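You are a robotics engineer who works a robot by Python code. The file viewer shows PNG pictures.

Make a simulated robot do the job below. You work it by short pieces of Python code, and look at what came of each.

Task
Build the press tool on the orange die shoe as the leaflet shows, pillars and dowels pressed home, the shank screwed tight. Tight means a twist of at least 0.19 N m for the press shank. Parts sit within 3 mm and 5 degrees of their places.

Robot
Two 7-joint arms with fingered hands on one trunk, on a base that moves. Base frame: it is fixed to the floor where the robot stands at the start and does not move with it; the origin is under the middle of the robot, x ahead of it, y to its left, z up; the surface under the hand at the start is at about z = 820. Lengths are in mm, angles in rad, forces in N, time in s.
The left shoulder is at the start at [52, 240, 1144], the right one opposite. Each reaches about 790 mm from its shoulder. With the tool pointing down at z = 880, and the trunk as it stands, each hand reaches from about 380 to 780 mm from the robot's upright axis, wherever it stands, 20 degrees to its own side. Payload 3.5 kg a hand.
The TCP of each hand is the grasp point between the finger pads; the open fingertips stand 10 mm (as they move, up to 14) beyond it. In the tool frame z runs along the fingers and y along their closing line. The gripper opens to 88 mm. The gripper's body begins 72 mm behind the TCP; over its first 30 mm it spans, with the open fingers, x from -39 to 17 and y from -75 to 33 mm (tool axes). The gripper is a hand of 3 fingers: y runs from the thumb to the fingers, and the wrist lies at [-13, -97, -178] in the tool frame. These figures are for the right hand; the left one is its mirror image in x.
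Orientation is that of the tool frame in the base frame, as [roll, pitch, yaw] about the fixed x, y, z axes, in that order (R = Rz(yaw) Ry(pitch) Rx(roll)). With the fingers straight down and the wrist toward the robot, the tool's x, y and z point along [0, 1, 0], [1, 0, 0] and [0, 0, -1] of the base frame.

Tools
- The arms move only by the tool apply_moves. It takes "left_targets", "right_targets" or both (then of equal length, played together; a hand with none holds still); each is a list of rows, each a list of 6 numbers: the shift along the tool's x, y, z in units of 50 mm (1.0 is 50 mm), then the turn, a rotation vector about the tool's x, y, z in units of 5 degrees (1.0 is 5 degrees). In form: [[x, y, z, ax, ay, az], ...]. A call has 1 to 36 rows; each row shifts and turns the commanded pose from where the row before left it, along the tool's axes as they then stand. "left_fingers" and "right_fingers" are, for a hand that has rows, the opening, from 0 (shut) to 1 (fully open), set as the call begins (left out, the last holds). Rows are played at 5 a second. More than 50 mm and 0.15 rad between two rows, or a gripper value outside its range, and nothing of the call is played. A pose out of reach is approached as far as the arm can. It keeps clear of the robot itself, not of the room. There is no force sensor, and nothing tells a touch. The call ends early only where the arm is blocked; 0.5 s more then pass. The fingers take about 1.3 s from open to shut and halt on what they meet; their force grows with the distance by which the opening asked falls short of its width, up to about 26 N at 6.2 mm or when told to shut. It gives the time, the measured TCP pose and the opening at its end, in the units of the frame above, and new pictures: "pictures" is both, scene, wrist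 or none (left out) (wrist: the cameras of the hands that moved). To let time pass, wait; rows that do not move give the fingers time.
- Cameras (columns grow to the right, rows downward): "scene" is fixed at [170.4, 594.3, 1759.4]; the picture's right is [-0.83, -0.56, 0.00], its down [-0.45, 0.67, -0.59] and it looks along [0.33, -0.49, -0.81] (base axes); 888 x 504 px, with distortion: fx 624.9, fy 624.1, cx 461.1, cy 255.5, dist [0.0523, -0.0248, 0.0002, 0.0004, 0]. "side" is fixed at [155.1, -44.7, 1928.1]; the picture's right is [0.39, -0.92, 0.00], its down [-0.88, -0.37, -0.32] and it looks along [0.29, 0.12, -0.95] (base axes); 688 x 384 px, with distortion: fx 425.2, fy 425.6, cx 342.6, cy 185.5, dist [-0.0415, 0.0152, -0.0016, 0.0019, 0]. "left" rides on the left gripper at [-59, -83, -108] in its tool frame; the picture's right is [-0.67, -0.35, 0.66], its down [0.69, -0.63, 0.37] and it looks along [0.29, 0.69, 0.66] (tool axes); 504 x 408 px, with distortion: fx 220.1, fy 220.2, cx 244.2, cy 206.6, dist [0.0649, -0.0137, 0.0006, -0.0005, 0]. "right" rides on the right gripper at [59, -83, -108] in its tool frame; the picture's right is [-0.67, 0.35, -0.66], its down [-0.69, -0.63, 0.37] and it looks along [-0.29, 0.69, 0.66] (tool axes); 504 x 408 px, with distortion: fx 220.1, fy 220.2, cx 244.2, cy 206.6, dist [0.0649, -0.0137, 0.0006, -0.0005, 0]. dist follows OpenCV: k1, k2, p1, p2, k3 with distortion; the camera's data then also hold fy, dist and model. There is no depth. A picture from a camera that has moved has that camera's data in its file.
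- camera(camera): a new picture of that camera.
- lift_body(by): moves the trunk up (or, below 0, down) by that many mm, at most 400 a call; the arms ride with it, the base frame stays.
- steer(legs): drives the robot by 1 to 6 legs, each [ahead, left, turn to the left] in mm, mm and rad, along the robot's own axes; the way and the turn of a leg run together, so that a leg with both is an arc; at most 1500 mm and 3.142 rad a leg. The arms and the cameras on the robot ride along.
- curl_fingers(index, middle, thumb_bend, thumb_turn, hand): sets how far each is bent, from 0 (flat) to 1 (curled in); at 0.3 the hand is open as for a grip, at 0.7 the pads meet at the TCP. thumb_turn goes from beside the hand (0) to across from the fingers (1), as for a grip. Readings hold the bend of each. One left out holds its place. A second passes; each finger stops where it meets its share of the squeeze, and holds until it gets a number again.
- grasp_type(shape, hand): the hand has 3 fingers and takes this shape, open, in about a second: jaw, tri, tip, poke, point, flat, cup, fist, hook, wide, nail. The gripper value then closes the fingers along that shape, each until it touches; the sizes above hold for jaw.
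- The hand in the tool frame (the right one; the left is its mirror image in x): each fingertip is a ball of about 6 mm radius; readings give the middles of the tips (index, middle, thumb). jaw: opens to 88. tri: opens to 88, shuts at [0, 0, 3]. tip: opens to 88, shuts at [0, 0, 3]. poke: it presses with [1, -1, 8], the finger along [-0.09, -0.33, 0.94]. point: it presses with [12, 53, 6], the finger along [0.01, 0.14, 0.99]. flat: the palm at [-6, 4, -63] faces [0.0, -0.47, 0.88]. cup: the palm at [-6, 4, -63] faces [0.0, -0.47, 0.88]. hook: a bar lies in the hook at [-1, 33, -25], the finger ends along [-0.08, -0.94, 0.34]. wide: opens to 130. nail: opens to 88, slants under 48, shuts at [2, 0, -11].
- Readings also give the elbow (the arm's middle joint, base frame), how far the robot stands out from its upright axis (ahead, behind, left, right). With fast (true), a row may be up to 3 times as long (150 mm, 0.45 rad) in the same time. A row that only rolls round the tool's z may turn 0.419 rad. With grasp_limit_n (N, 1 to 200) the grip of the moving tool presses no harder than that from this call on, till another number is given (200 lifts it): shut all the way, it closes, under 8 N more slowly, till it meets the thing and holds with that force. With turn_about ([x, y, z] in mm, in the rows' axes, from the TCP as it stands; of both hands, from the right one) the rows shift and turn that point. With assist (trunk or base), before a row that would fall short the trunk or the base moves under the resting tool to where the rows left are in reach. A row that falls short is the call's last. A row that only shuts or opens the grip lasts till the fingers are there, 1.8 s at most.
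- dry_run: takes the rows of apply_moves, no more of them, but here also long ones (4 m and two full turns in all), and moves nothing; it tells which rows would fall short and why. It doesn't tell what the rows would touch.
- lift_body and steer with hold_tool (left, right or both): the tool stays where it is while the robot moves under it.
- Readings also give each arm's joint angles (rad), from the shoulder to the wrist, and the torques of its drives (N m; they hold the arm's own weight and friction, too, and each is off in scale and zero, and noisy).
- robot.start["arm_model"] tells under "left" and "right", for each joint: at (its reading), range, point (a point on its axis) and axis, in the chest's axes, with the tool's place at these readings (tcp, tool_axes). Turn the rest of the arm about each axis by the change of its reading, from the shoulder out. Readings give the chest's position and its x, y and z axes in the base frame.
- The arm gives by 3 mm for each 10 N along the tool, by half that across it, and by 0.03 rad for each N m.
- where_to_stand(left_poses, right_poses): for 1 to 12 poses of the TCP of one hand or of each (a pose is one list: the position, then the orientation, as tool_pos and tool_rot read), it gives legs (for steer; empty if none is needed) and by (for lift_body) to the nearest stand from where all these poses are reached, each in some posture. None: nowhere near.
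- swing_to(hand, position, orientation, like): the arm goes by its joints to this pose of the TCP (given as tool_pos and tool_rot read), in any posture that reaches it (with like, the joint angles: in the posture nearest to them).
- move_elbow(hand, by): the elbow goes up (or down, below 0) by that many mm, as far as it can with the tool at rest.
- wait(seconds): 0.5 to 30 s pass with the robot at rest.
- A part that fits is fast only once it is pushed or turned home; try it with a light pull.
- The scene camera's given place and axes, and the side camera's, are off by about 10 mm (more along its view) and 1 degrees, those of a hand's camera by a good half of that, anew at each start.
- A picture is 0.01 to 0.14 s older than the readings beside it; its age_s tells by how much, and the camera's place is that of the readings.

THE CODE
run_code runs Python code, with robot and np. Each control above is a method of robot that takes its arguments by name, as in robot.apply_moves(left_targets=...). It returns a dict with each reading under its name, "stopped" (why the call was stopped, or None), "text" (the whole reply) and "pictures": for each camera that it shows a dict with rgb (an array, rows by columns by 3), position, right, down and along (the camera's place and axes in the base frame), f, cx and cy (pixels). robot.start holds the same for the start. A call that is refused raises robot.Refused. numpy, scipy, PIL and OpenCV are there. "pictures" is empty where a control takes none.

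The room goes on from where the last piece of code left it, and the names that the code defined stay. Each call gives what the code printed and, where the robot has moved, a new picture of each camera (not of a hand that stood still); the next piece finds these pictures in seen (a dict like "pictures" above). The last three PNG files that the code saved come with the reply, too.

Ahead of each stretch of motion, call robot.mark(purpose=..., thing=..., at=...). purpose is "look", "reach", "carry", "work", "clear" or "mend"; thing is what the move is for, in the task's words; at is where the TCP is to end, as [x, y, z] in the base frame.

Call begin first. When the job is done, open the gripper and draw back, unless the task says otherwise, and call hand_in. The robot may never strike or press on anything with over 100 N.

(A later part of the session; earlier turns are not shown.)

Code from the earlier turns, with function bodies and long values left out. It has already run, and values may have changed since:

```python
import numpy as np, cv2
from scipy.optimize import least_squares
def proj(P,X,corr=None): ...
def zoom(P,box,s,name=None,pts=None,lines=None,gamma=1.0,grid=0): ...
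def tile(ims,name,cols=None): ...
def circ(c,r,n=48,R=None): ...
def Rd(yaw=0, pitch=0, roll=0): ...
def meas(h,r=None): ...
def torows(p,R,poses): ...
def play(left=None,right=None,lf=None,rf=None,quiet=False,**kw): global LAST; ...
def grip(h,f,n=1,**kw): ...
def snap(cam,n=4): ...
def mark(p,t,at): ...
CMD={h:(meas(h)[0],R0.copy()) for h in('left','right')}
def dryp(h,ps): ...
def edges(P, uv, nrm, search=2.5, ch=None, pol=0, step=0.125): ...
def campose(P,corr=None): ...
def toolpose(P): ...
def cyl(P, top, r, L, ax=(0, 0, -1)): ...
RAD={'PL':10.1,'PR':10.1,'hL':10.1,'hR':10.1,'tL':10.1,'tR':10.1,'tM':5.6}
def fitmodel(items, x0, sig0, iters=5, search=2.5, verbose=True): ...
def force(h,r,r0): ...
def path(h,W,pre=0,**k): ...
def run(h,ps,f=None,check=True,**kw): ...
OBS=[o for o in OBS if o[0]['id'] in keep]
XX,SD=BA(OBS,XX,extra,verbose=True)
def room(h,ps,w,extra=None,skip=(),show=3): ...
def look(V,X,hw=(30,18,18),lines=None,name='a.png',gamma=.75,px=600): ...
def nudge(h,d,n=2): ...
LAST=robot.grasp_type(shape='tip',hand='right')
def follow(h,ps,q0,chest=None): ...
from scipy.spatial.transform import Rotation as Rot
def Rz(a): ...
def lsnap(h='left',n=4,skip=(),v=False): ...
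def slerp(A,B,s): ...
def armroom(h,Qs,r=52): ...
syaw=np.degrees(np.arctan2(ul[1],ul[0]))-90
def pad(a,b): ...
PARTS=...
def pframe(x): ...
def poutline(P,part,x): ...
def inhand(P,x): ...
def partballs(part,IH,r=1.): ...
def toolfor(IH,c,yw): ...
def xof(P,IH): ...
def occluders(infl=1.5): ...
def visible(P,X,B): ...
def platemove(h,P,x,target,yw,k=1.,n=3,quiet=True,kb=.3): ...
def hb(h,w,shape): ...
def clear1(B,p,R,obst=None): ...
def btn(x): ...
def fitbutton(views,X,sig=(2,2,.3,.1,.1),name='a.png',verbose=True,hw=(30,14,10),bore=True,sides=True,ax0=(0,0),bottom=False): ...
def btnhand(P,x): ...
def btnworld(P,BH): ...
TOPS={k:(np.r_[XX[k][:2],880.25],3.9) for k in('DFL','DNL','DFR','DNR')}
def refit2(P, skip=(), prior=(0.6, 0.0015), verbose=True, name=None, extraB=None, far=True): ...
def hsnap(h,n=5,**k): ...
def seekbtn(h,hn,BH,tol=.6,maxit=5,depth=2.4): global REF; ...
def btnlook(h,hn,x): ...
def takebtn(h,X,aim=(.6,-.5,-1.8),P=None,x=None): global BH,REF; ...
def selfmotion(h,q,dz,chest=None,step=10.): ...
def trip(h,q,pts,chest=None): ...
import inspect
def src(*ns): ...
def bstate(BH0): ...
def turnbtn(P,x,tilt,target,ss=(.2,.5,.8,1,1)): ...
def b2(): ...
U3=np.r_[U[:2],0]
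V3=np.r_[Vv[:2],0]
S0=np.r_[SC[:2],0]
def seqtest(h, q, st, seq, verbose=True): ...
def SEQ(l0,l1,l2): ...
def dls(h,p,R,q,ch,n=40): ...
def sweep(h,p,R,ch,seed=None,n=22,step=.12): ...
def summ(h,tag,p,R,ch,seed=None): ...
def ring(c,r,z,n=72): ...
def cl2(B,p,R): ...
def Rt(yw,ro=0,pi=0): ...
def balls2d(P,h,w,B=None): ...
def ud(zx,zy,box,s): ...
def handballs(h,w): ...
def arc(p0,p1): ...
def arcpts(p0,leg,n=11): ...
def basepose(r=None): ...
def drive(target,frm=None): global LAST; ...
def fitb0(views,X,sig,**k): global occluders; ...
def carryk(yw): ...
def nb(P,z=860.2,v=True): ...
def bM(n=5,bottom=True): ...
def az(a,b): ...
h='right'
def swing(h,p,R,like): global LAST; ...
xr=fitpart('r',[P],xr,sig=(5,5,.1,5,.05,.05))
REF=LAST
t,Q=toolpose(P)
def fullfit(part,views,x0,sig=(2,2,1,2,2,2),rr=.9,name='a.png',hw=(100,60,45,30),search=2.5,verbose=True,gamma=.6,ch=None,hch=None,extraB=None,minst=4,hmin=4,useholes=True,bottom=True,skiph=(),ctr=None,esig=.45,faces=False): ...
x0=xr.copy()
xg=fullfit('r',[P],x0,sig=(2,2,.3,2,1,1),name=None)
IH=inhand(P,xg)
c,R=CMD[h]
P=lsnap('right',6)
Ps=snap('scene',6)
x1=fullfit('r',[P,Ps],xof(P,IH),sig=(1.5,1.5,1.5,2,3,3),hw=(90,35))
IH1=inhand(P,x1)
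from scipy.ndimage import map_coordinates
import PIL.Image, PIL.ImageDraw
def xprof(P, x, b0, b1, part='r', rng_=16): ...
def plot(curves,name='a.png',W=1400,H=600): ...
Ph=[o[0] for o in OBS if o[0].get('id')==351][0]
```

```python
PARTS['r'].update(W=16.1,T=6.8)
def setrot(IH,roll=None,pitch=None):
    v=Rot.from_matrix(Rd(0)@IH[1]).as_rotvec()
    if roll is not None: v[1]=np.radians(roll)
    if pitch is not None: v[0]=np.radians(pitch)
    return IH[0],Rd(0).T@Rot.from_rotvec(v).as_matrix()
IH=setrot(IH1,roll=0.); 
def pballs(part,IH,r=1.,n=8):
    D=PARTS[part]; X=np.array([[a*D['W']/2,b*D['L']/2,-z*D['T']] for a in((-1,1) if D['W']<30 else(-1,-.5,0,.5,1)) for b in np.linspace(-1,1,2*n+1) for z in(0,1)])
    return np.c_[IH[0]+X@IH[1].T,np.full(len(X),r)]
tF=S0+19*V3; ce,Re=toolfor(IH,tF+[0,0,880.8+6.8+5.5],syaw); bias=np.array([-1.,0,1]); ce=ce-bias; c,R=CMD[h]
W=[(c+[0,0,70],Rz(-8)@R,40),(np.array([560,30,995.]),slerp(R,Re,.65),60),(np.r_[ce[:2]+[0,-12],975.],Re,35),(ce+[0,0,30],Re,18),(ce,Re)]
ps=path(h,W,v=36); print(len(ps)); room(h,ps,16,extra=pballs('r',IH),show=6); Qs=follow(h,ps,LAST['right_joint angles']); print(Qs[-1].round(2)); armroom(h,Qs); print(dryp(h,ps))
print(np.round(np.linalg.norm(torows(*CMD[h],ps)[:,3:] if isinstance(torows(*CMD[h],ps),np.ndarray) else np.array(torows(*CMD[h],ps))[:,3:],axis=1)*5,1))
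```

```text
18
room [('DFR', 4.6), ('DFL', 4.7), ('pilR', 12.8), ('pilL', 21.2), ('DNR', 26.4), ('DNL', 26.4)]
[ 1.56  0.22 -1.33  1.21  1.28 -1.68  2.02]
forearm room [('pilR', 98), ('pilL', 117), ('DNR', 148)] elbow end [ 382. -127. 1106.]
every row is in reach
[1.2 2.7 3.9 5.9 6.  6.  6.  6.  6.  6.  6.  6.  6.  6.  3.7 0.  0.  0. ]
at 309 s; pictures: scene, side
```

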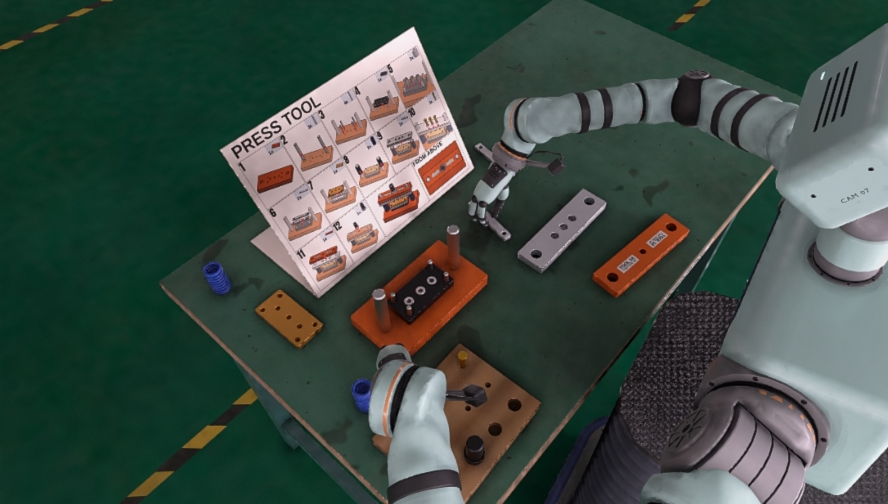

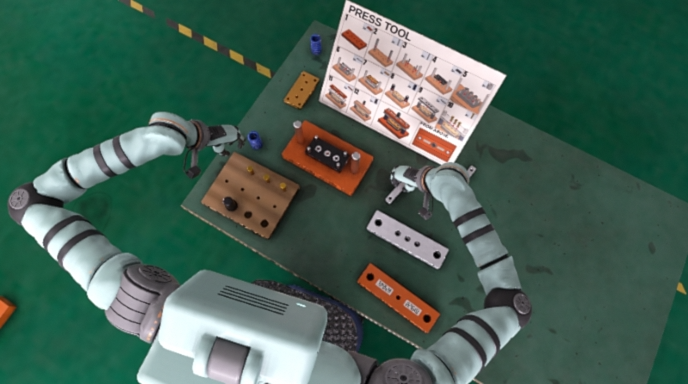

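```python
W=[(c+[0,0,75],Rz(-10)@R,40),(np.array([562,25,1000.]),slerp(R,Re,.7),60),(np.r_[ce[:2]+[0,-5],985.],Re,35),(ce+[0,0,30],Re,18),(ce,Re)]
ps=path(h,W,v=36); room(h,ps,16,extra=pballs('r',IH),show=4)
r=run(h,ps)
def partocc(part,x,step=4.):
    D=PARTS[part]; c,R=pframe(x); rr=D['T']/2; X=np.array([[a,b,-rr] for a in np.arange(-D['W']/2+rr,D['W']/2-rr+.1,(D['W']-2*rr)/max(1,round((D['W']-2*rr)/step))) for b in np.arange(-D['L']/2+rr,D['L']/2-rr+.1,(D['L']-2*rr)/round((D['L']-2*rr)/step))])
    return np.c_[c+X@R.T,np.full(len(X),rr*1.35+.5)]
def pilballs(): return np.concatenate([np.c_[XX[d][:2]+np.zeros((7,1)),np.linspace(860,878,7),np.full(7,4.6)] for d in('DFL','DNL','DFR','DNR')])
def plook(part,h,IH,tgt,others=('other','scene'),sig=(1.5,1.5,1.5,1.5,3,2),n=6,hw=(90,50,40),**k):
    P=snap(h,n); P['d']=np.zeros(6); ob=partocc(part,xof(P,IH)); refit2(P,extraB=ob,verbose=False); V=[P]
    for o in others:
        if o=='other': V.append(refit2(snap('left' if h=='right' else 'right',n),extraB=ob,verbose=False))
        else: V.append(snap(o,n))
    x0=xof(P,IH); ref=np.r_[tgt,syaw,0,0]; print('d',P['d'][:3].round(2),'rigid',(x0-ref).round(2))
    x=fullfit(part,V,x0,sig=sig,hw=hw,verbose=False,extraB=pilballs(),**k); print('   fit  ',(x-ref).round(2),'F',force(h,LAST,REF)); return V,x
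REF=LAST; tg=tF+[0,0,880.8+6.8]
V,x=plook('r',h,IH,tg)
```

```text
room [('DFR', 4.6), ('DFL', 4.7), ('pilR', 17.2), ('pilL', 21.2)]
right t 313.2 pos [575.5 145.4 891.7] meas-cmd [ 0.5  0.7 -2.6] rot err deg [-0.03 -0.04  0.22] w 7.6 tips [[4.9, 10.0, 2.7], [-9.8, 10.1, 4.0], [-1.3, -14.8, 3.3]]
   q [1.531, 0.225, -1.302, 1.234, 1.257, -1.7, 2.016] tau [15.3, 2.73, 6.12, 1.89, -0.49, -0.14, 0.06] elb [378.3, -130.6, 1102.5] chest [22.2, 49.6, 1149.7]
d [-0.44  0.76 -0.79] rigid [ 0.26  0.18  2.53  0.32 -0.06 -0.11]
   fit   [-0.32  0.15  3.35  1.81 -0.42 -2.42] F [0. 0. 0.]
at 313 s; pictures: scene, right, side, a.png
```

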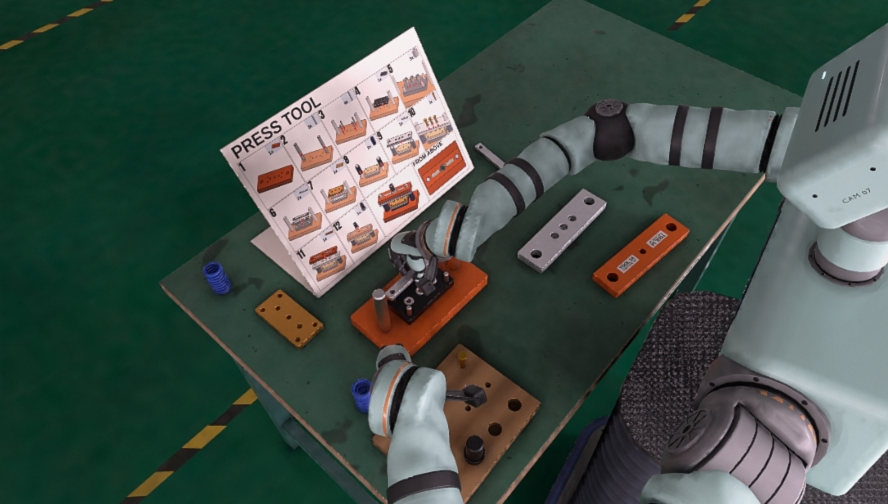

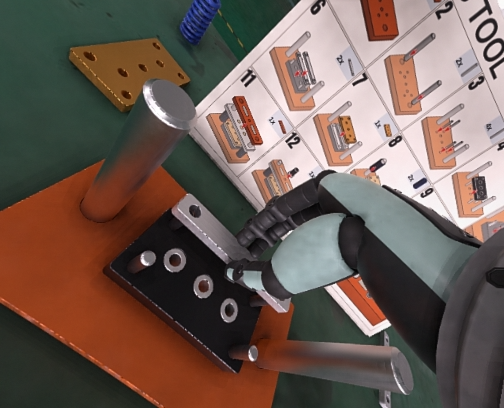

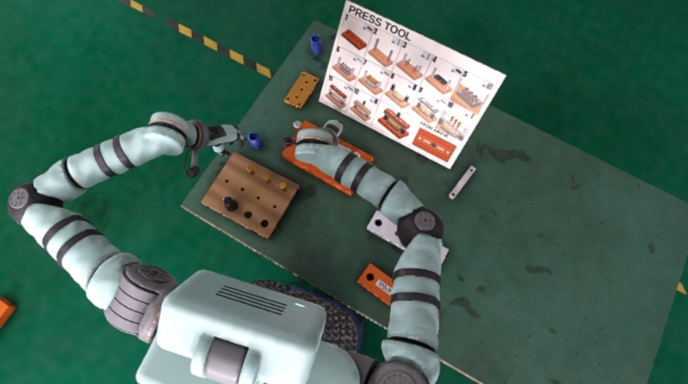

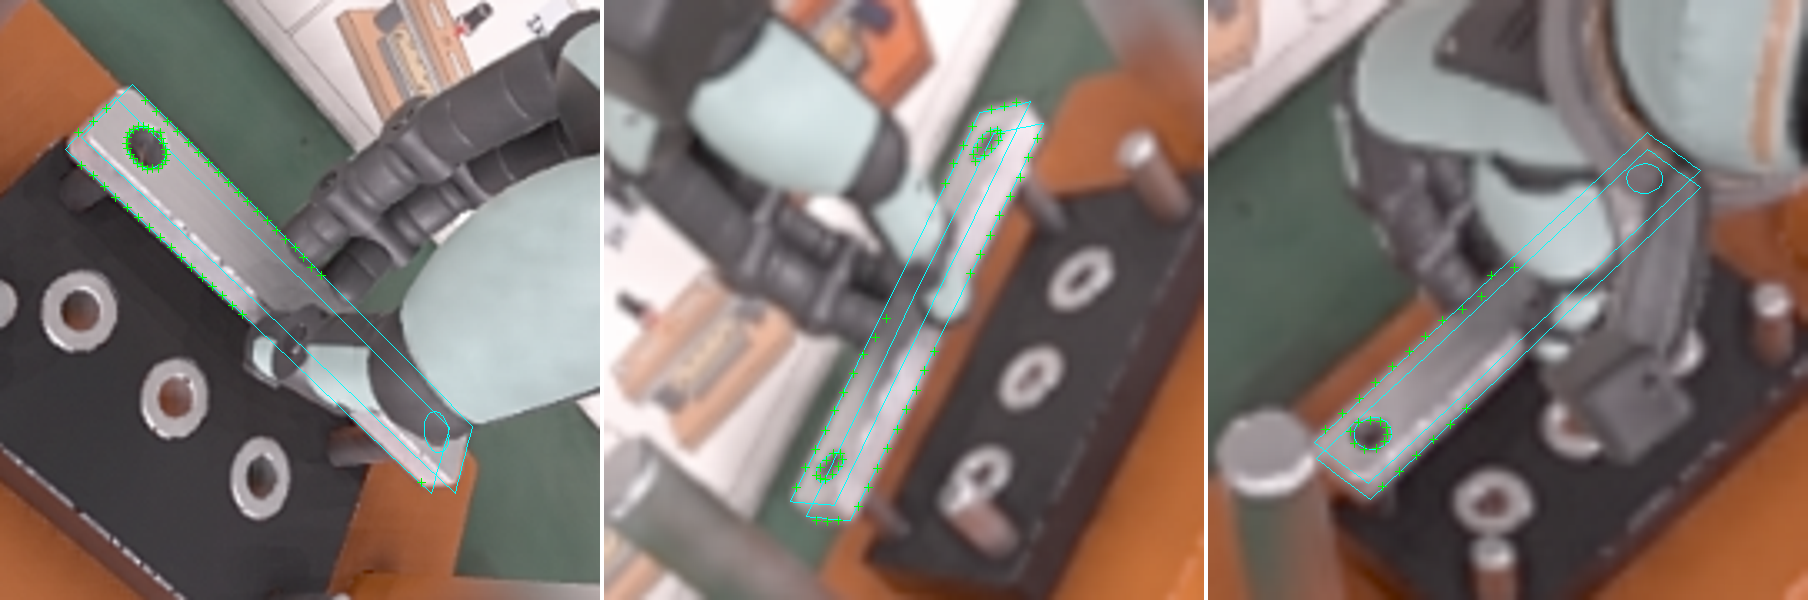

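```python
for k in('kL','kM','kR'): TOPS[k]=(np.r_[XX[k][:2]+[-.19,-.12],860.2],8.05)
def plook(part,h,IH,tgt,others=('other','scene'),sig=(1.5,1.5,1.5,1.5,3,2),n=6,hw=(90,50,40),vb=False,**k):
    P=snap(h,n); P['d']=np.zeros(6); ob=np.r_[partocc(part,xof(P,IH)),pilballs()]; refit2(P,extraB=ob,verbose=vb); V=[P]
    for o in others:
        if o=='other': V.append(refit2(snap('left' if h=='right' else 'right',n),extraB=ob,verbose=vb))
        else: V.append(snap(o,n))
    x0=xof(P,IH); ref=np.r_[tgt,syaw,0,0]; print('d',P['d'][:3].round(2),'rigid',(x0-ref).round(2))
    x=fullfit(part,V,x0,sig=sig,hw=hw,verbose=False,extraB=pilballs(),**k); print('   fit  ',(x-ref).round(2),'F',force(h,LAST,REF)); return V,x
IH=inhand(V[0],x)
V,x=plook('r',h,IH,tg,vb=True,n=10,name=None)
for sub in([0],[0,1],[0,2],[1,2]): print(sub,(fullfit('r',[V[i] for i in sub],x,sig=(1.5,1.5,1.5,1.5,3,3),name=None,verbose=False,extraB=pilballs())-np.r_[tg,syaw,0,0]).round(2))
plot([xprof(Ph,xr,22,34),xprof(V[0],x,22,34),xprof(V[1],x,22,34)],name='b.png')
```

```text
refit2 right [-0.4   0.76 -0.83] [-0.06 -0.   -0.03] ['r2N', 'y1', 'y2', 'y3', 'yFL', 'yFR', 'yNL', 'yNR'] [('DNL', 0.46), ('DNR', 0.24), ('PL', 0.48), ('PR', 0.43), ('kL', 0.21), ('kM', 0.29), ('kR', 0.22)]
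refit2 left [ 0.06 -0.19 -0.34] [0.03 0.02 0.04] ['y3'] [('DNL', 0.56), ('DNR', 0.52), ('PR', 0.28), ('kM', 0.21), ('kR', 0.28)]
d [-0.4   0.76 -0.83] rigid [-0.38  0.15  3.35  1.8  -0.4  -2.4 ]
   fit   [ 0.02  0.01  2.74  1.8  -0.39 -2.88] F [0. 0. 0.]
[0] [-2.37  0.93  6.46  2.56  0.44  0.06]
[0, 1] [-0.26  0.11  3.09  2.15  0.04 -2.88]
[0, 2] [-0.38  0.06  3.23  1.3  -1.08 -2.98]
[1, 2] [ 0.6  -0.    2.32  1.6  -0.75 -3.23]
view angle -33.7
view angle -33.8
view angle -51.2
at 313 s; pictures: b.png
```

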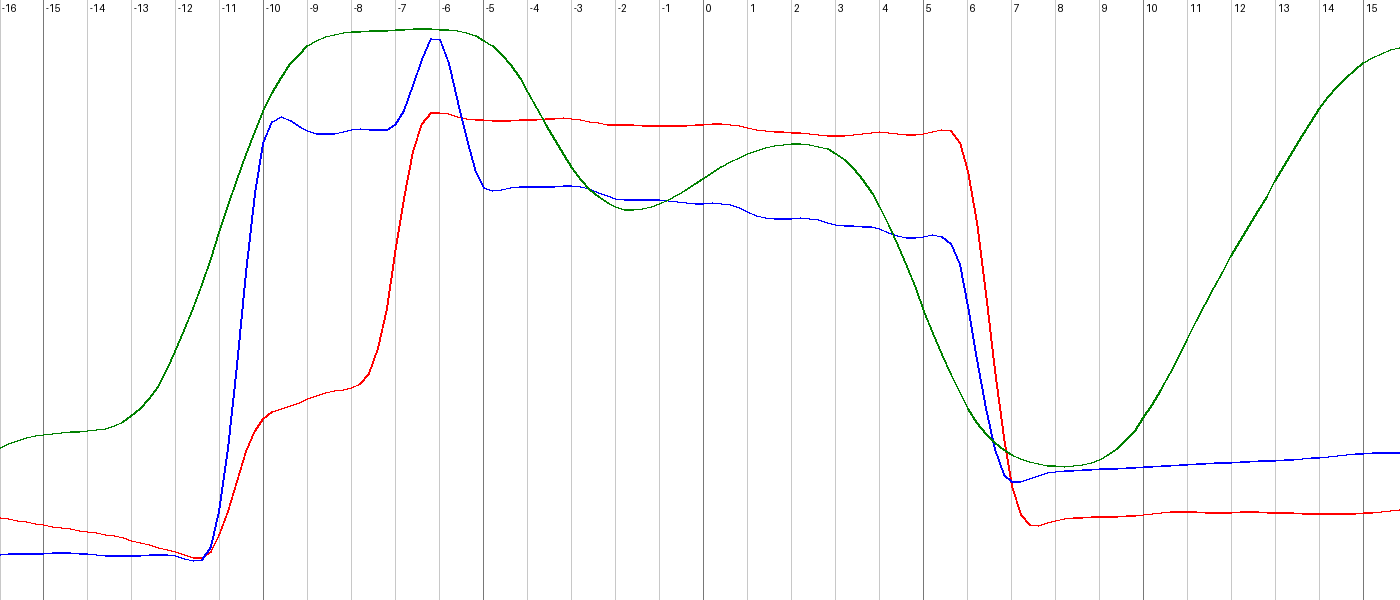

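```python
ref=np.r_[tg,syaw,0,0]
def rollfix(x,roll):
    c0,R0_=pframe(x); cm=c0-R0_[:,2]*3.4; y=x.copy(); pit=x[4]*np.cos(np.radians(syaw))+x[5]*np.sin(np.radians(syaw)); tv=pit*V3[:2]+roll*U3[:2]; y[4:]=tv; y[:3]=cm+pframe(y)[1][:,2]*3.4; return y
print(V3,U3)
xa=fullfit('r',V,rollfix(x,3.),sig=(1.5,1.5,1.5,1.5,3,.2),name=None,verbose=False,extraB=pilballs()); print((xa-ref).round(2))
IH=inhand(V[0],xa)
platemove(h,V[0],xa,tg+[0,0,1.3],syaw,k=1.,n=3)
V,x=plook('r',h,IH,tg,sig=(1.5,1.5,1,1.5,3,.2),n=8)
```

```text
[ 0.99035496 -0.13855342  0.        ] [0.13855342 0.99035496 0.        ]
[-0.4   0.04  3.09  1.23 -1.01 -3.3 ]
d [-0.16 -0.19 -0.46] rigid [ 0.87  0.13  2.09 -0.52 -0.06  0.06]
   fit   [ 1.62  0.21  1.28 -1.71  1.14  0.08] F [-0.3 -0.8  0.3]
at 314 s; pictures: scene, right, side, a.png
```

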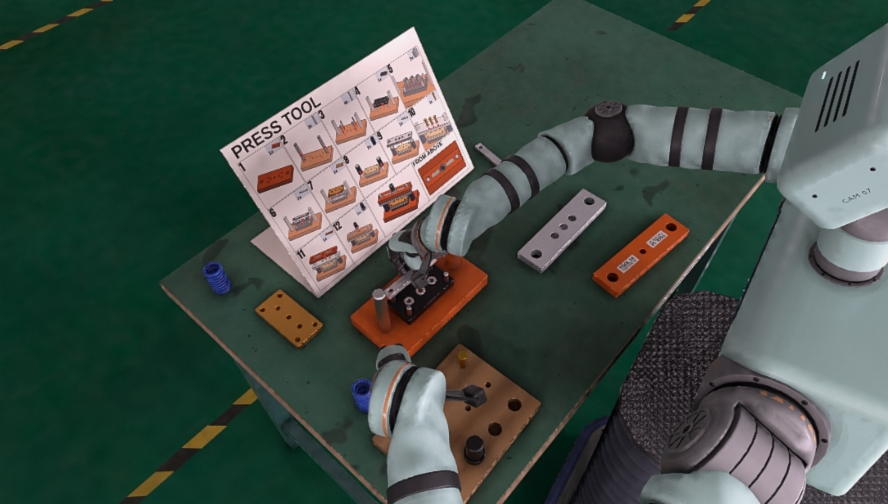

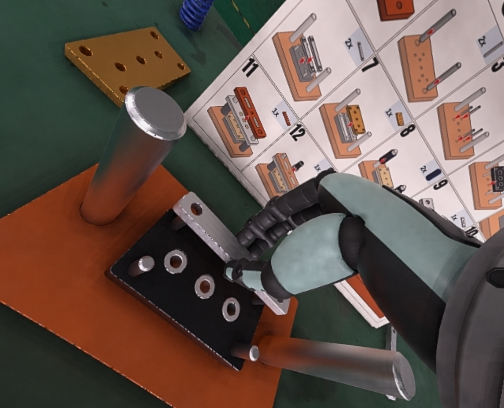

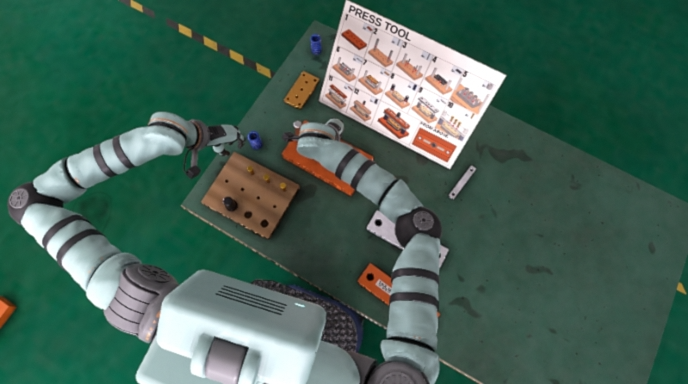

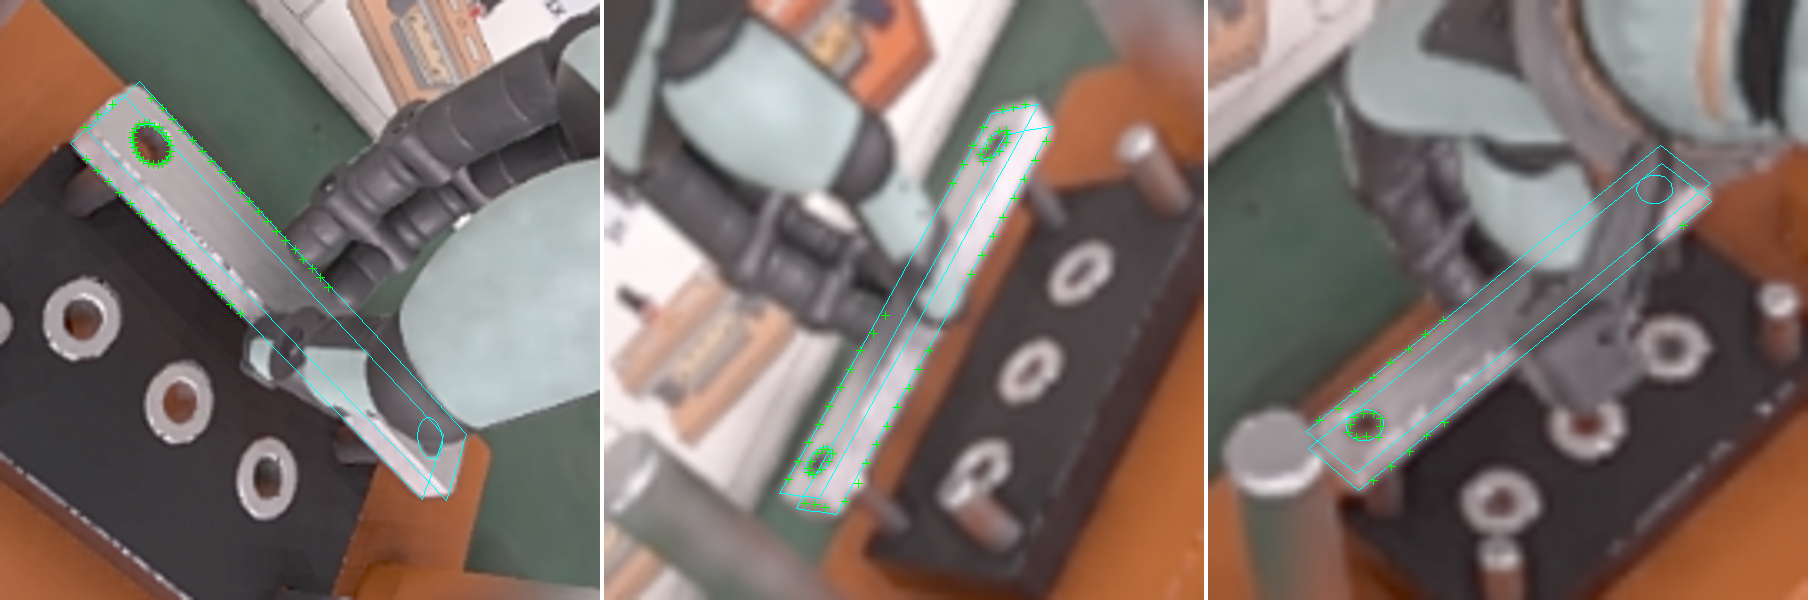

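```python
def fitmodel2(items,x0,sig0,iters=6,search=2.5,verbose=False,bloom=True):
    x0=np.array(x0,float); sig0=np.array(sig0,float); Vs=[]
    for P,_,_ in items:
        if not any(P is q for q in Vs): Vs.append(P)
    vi=[[P is q for q in Vs].index(True) for P,_,_ in items]; n=len(x0); z=np.r_[x0,np.zeros(len(Vs))]
    for it in range(iters):
        D=[]
        for (P,fn,o),j in zip(items,vi):
            uv,N=fn(P,z[:n]); off,st=edges(P,uv,N,o.get('search',search) if it<2 else 1.4,o.get('ch'),o.get('pol',0)); m=st>o.get('minst',4)
            D.append((P,fn,m,uv+off[:,None]*N,N,o.get('sig',.3),j,o.get('bl',-1 if o.get('pol',0)==1 else 1)))
        def f(z):
            e=np.concatenate([((((fn(P,z[:n])[0]-E)*N).sum(1)+(bl*z[n+j] if bloom else 0))[m])/sg for P,fn,m,E,N,sg,j,bl in D])
            e=np.sign(e)*1.5*np.sqrt(np.log1p((e/1.5)**2)); return np.r_[e,(z[:n]-x0)/sig0,z[n:]/.3]
        R=least_squares(f,z); z=R.x
    global FITSD; FITSD=np.sqrt(np.diag(np.linalg.pinv(R.jac.T@R.jac)))[:n]; global BLOOM; BLOOM=z[n:]
    return z[:n],[(P,E[m]) for P,fn,m,E,N,sg,j,bl in D]
s_=inspect.getsource(fullfit).replace('fitmodel(','fitmodel2('); exec(s_); FULLSRC=s_
for rl,sg in((0,4),(6,.2)):
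    xa=fullfit('r',V,rollfix(x,rl),sig=(1.5,1.5,1.5,1.5,3,sg),name='a.png',hw=(90,50,40),verbose=False,extraB=pilballs()); print((xa-ref).round(2),FITSD.round(2),BLOOM.round(2))
plot([xprof(Ph,xr,22,34),xprof(V[0],xa,22,34),xprof(V[1],xa,22,34)],name='b.png'); print(LAST['right_fingertips'])
```

```text
[ 1.58  0.12  1.11 -1.98  0.95  0.29] [0.19 0.1  0.2  0.24 0.27 0.76] [0.18 0.26 0.27]
[ 1.26  0.45  2.14 -1.4   2.25  5.6 ] [0.28 0.13 0.32 0.36 0.32 0.2 ] [0.14 0.33 0.31]
view angle -33.7
view angle -40.0
view angle -61.5
[[4.9, 10.0, 2.7], [-9.5, 9.2, 4.3], [-0.5, -13.5, 2.7]]
at 314 s; pictures: a.png, b.png
```

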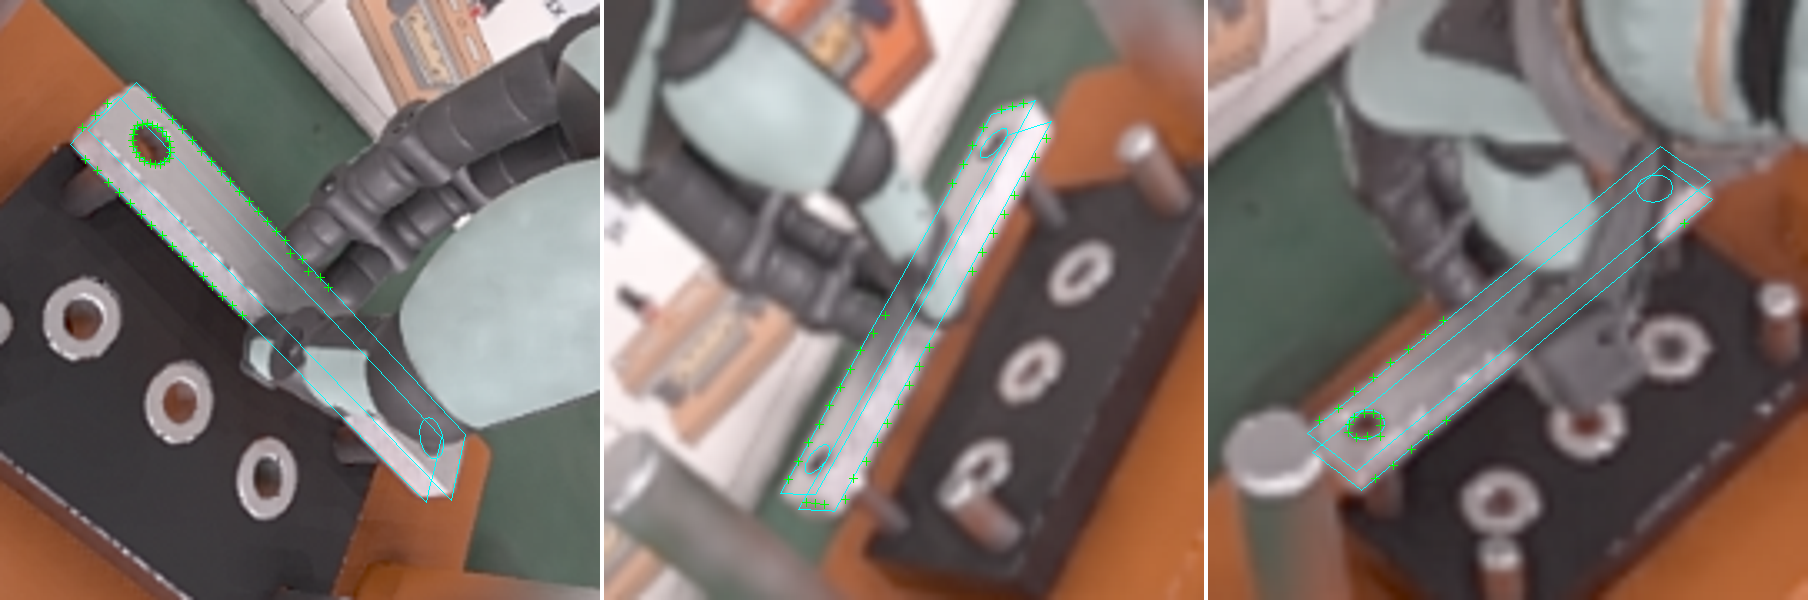

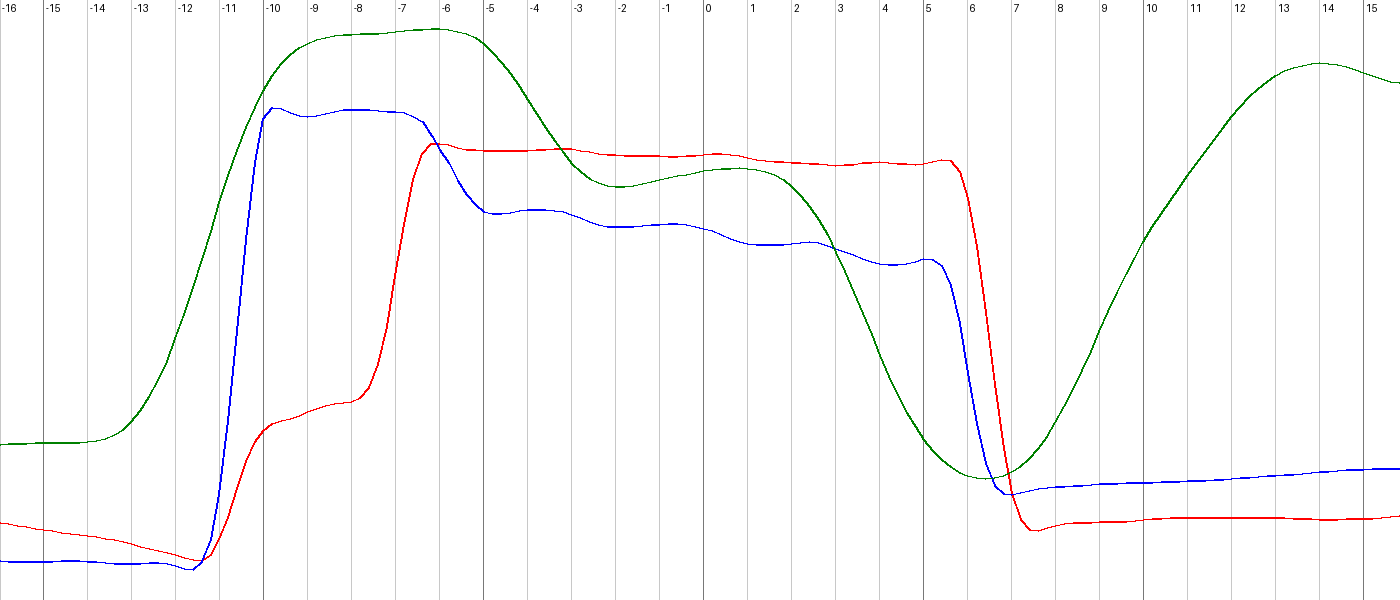

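```python
PARTS['r'].update(W=16.2,T=7.); tg=tF+[0,0,880.8+7]; ref=np.r_[tg,syaw,0,0]
for rl,sg in((0,4),(6,4),(5,1)):
    xa=fullfit('r',V,rollfix(x,rl),sig=(1.5,1.5,1.5,1.5,3,sg),rr=.5,name=None,verbose=False,extraB=pilballs()); print((xa-ref).round(2),FITSD.round(2),BLOOM.round(2))
# where the hole mouths are against the dowel tops
def mouths(part,x,pairs):
    c,R=pframe(x); return {k:(c+R@[*PARTS[part]['holes'][k][:2],-PARTS[part]['T']]-np.r_[XX[d][:2],z]).round(2).tolist() for k,d,z in pairs}
pF=[('rL','DFL',880.8),('rR','DFR',880.8)]; print(mouths('r',xa,pF))
look(V[:2],np.r_[XX['DFL'][:2],881],hw=(30,20),gamma=.6,lines=lambda P:poutline(P,'r',xa)+cyl(P,np.r_[XX['DFL'][:2],880.8],3.9,20,np.array([0,0,-1.])),px=800)
look(V[:2],np.r_[XX['DFR'][:2],881],hw=(30,20),gamma=.6,lines=lambda P:poutline(P,'r',xa)+cyl(P,np.r_[XX['DFR'][:2],880.8],3.9,20,np.array([0,0,-1.])),px=800,name='b.png')
```

```text
[ 1.76  0.1   0.84 -1.86  1.25  2.01] [0.19 0.1  0.2  0.24 0.26 0.73] [0.05 0.21 0.23]
[ 1.51  0.16  1.21 -2.    1.23  2.69] [0.26 0.12 0.3  0.35 0.41 0.88] [0.05 0.24 0.24]
[ 1.56  0.22  1.32 -1.74  1.56  3.56] [0.26 0.12 0.3  0.35 0.37 0.66] [0.04 0.27 0.24]
{'rL': [2.56, 0.26, 2.07], 'rR': [-0.2, 0.67, 0.6]}
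at 314 s; pictures: a.png, b.png
```

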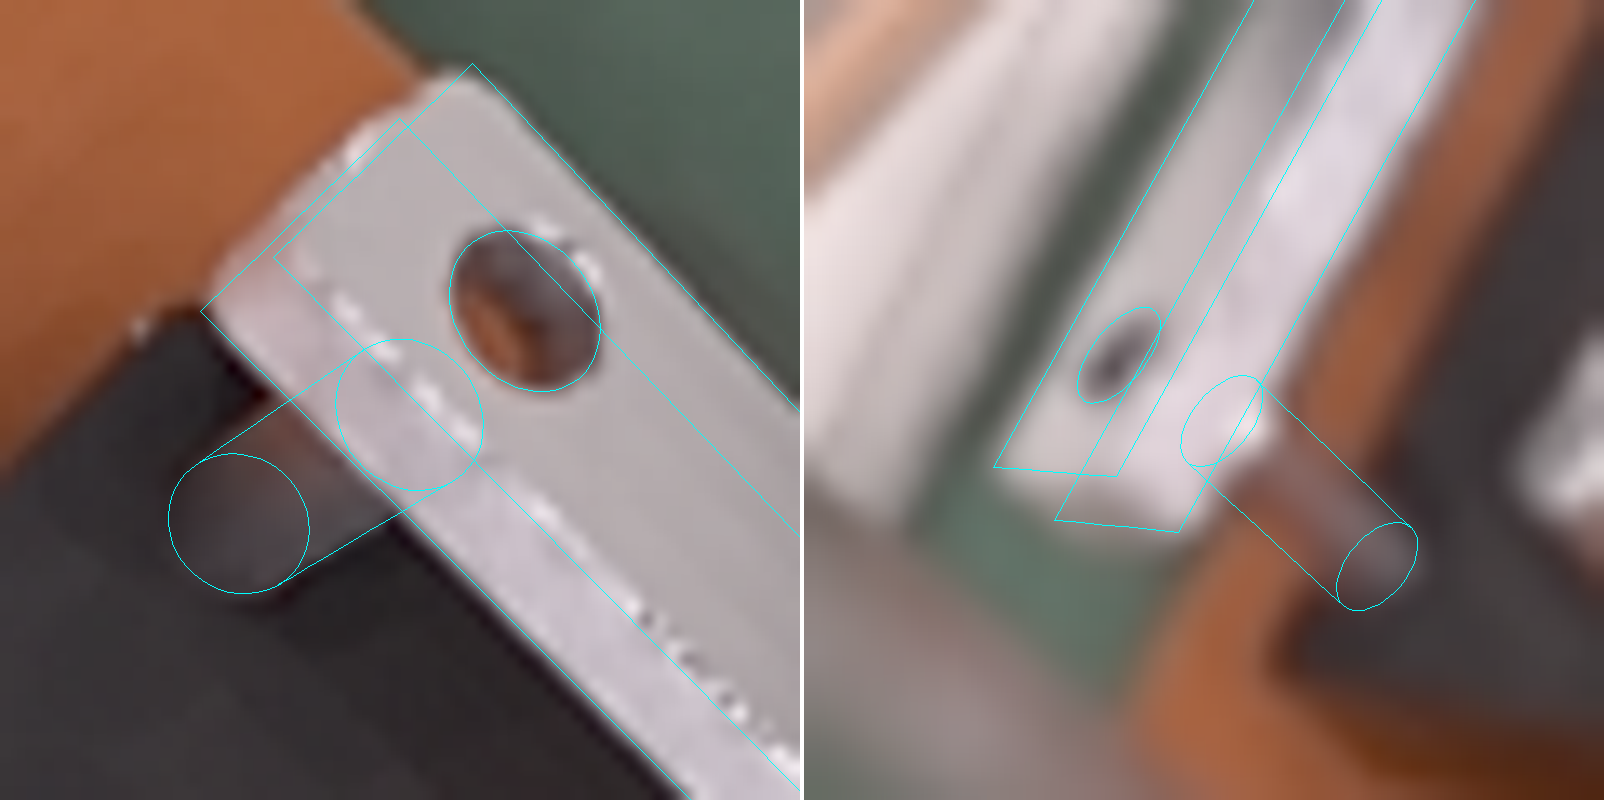

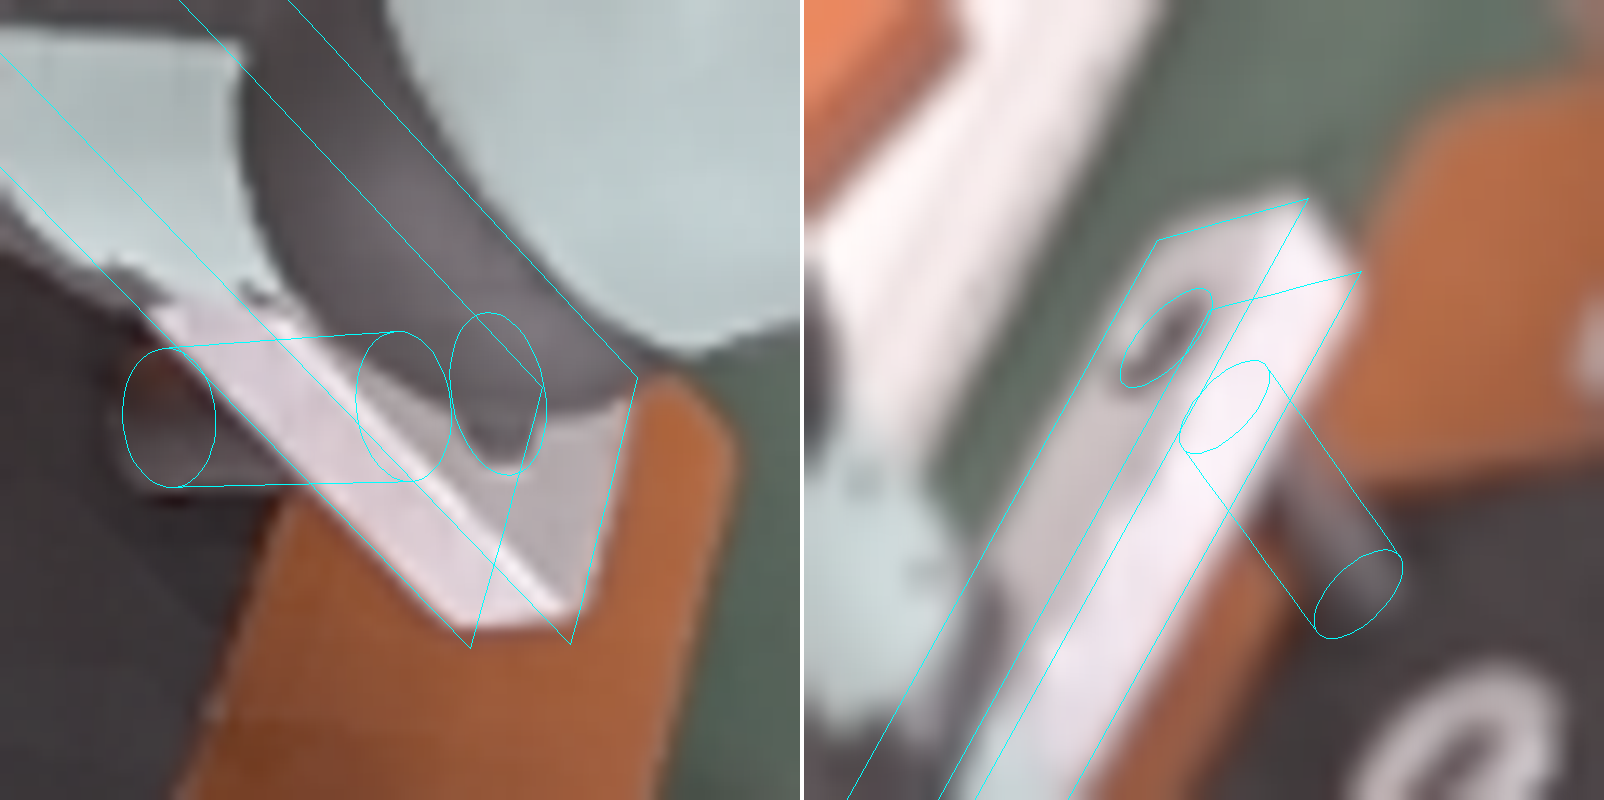

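```python
xa[1]+=.3; IH=inhand(V[0],xa)
platemove(h,V[0],xa,tg+[0,0,1.5],syaw,k=1.,n=3)
V,x=plook('r',h,IH,tg,sig=(1.5,1.5,1,1.5,3,1),n=8,rr=.5); print(mouths('r',x,pF),LAST['right_fingertips'])
```

```text
d [-0.42  0.13 -0.82] rigid [ 0.13 -0.29  1.77  0.16 -0.04 -0.03]
   fit   [ 0.19 -0.44  1.55 -0.26 -0.76 -1.01] F [-0.4  0.2  0.7]
{'rL': [0.58, -0.5, 1.07], 'rR': [0.15, -0.47, 2.02]} [[4.9, 10.0, 2.7], [-9.5, 9.2, 4.3], [-0.5, -13.5, 2.7]]
at 315 s; pictures: scene, right, side, a.png
```

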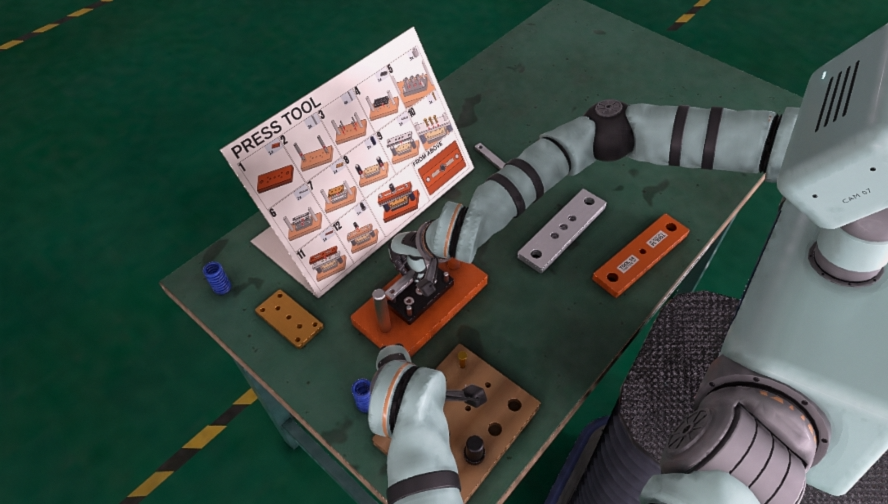

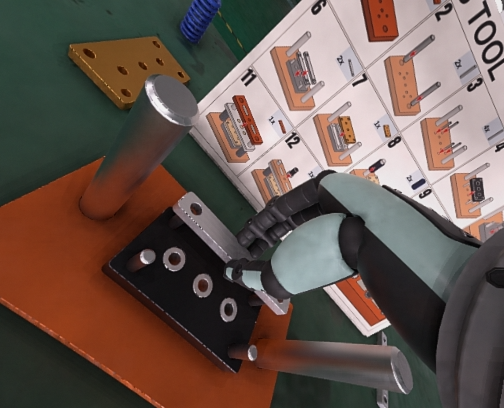

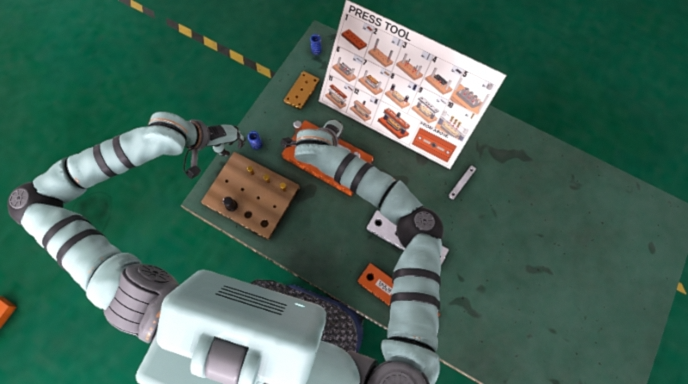

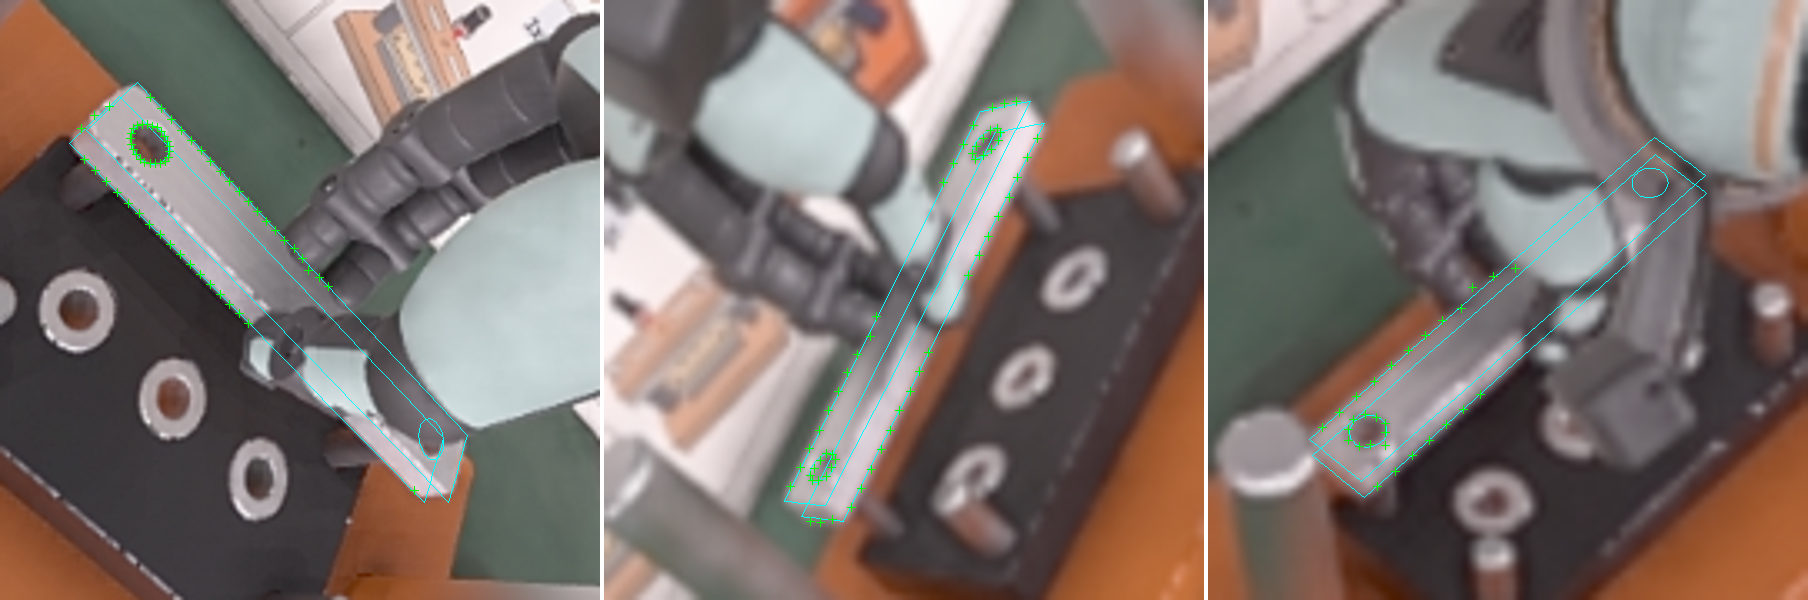

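```python
IH=inhand(V[0],(x+xof(V[0],IH))/2); c,R=CMD[h]; d=np.array([-.2,.3,-5.])
play(right=[(c+d*[1,1,.25],R),(c+d*[1,1,.65],R),(c+d,R),(c+d,R)],quiet=True)
V,x=plook('r',h,IH,tg,sig=(1.5,1.5,1.5,1.5,3,3),n=6,rr=.5); print(mouths('r',x,pF),LAST['right_fingertips'])
```

```text
d [-0.06 -0.24  0.17] rigid [-0.47  0.34 -2.83 -0.07 -0.45 -0.5 ]
   fit   [-0.58  0.13 -3.17 -0.45 -1.12 -1.87] F [-0.6  0.   0.7]
{'rL': [0.08, 0.0, -3.81], 'rR': [-0.66, 0.09, -2.51]} [[4.9, 10.0, 2.7], [-9.5, 9.2, 4.3], [-0.5, -13.5, 2.7]]
at 317 s; pictures: scene, right, side, a.png
```

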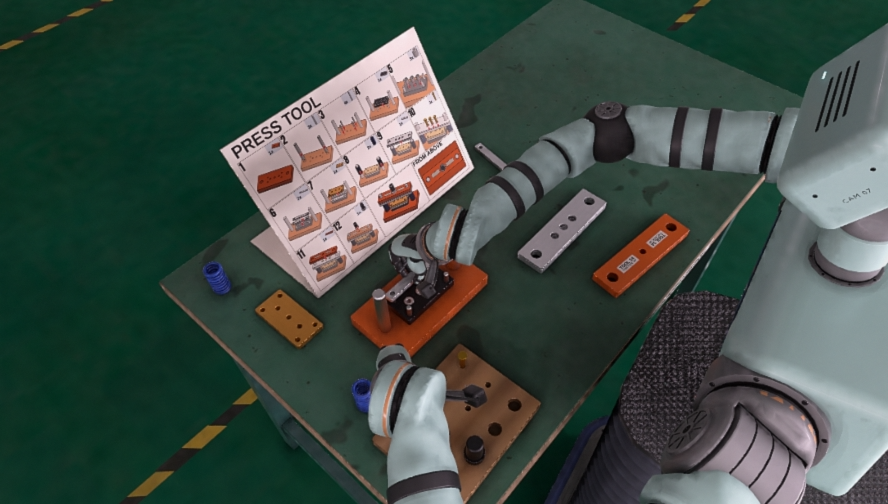

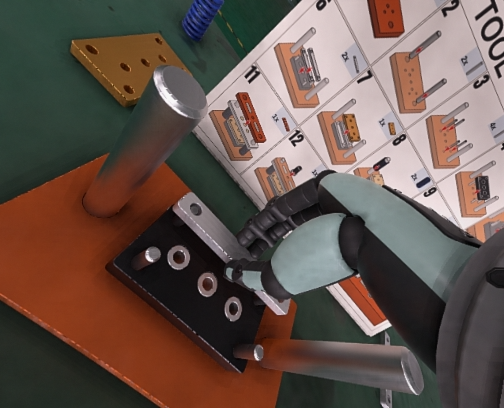

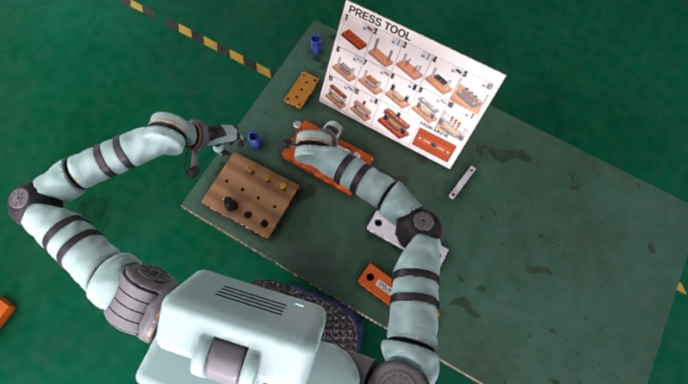

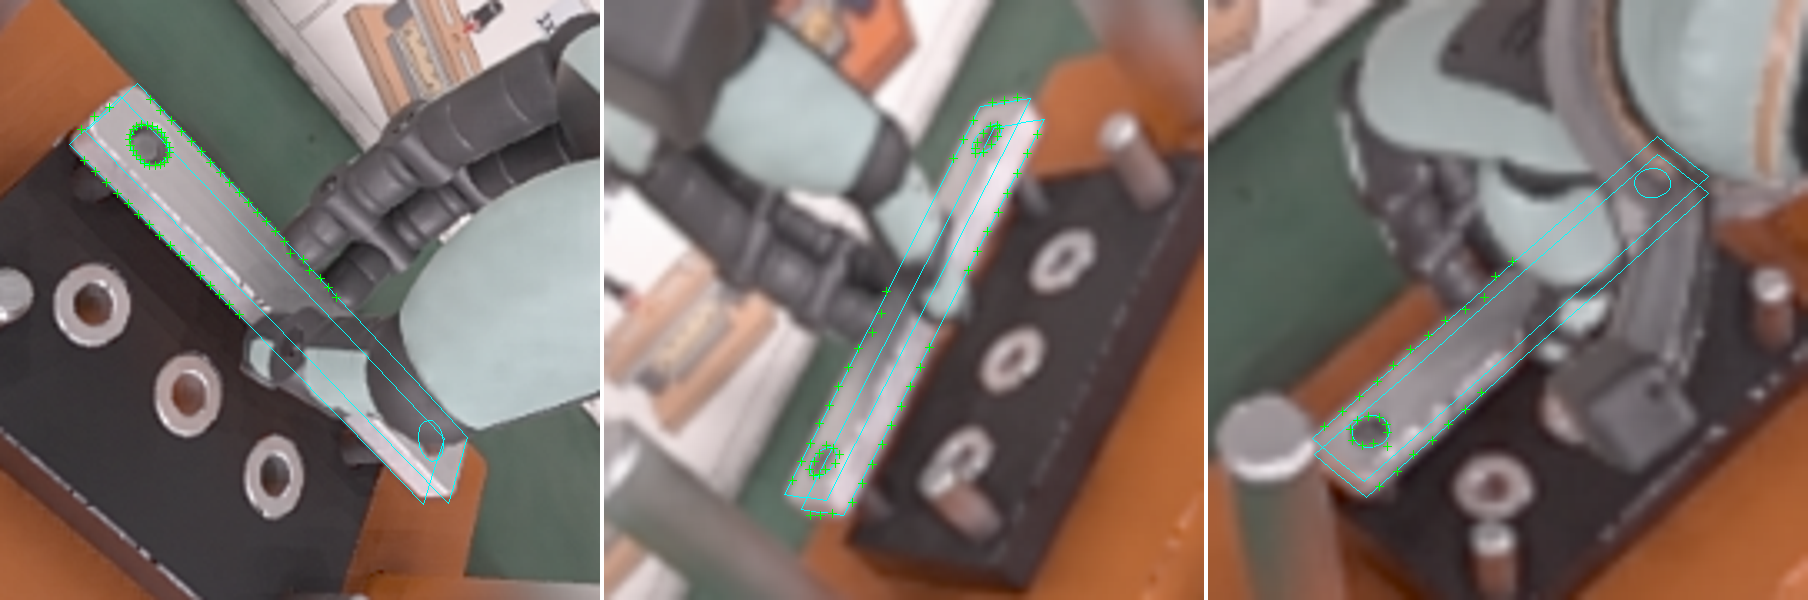

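```python
c,R=CMD[h]; d=np.array([.2,0,-17.])
play(right=[(c+d*s,R) for s in(.15,.4,.65,.88,1,1)],quiet=True)
tgS=tF+[0,0,860.1+7]
V,x=plook('r',h,IH,tgS,sig=(1.5,1.5,1.5,1.5,3,3),n=6,rr=.5,useholes=False); print(LAST['right_fingertips'],meas(h)[0])
```

```text
d [ 0.02  1.1  -0.73] rigid [-0.04 -0.02  1.58 -0.04 -0.46 -0.61]
   fit   [-0.79  0.76  2.48 -0.78 -1.08 -1.4 ] F [-1.2 -0.1  3.1]
[[4.6, 8.3, 4.1], [-9.5, 9.2, 4.3], [-0.5, -13.5, 2.7]] [574.6 144.4 871. ]
at 318 s; pictures: scene, right, side, a.png
```

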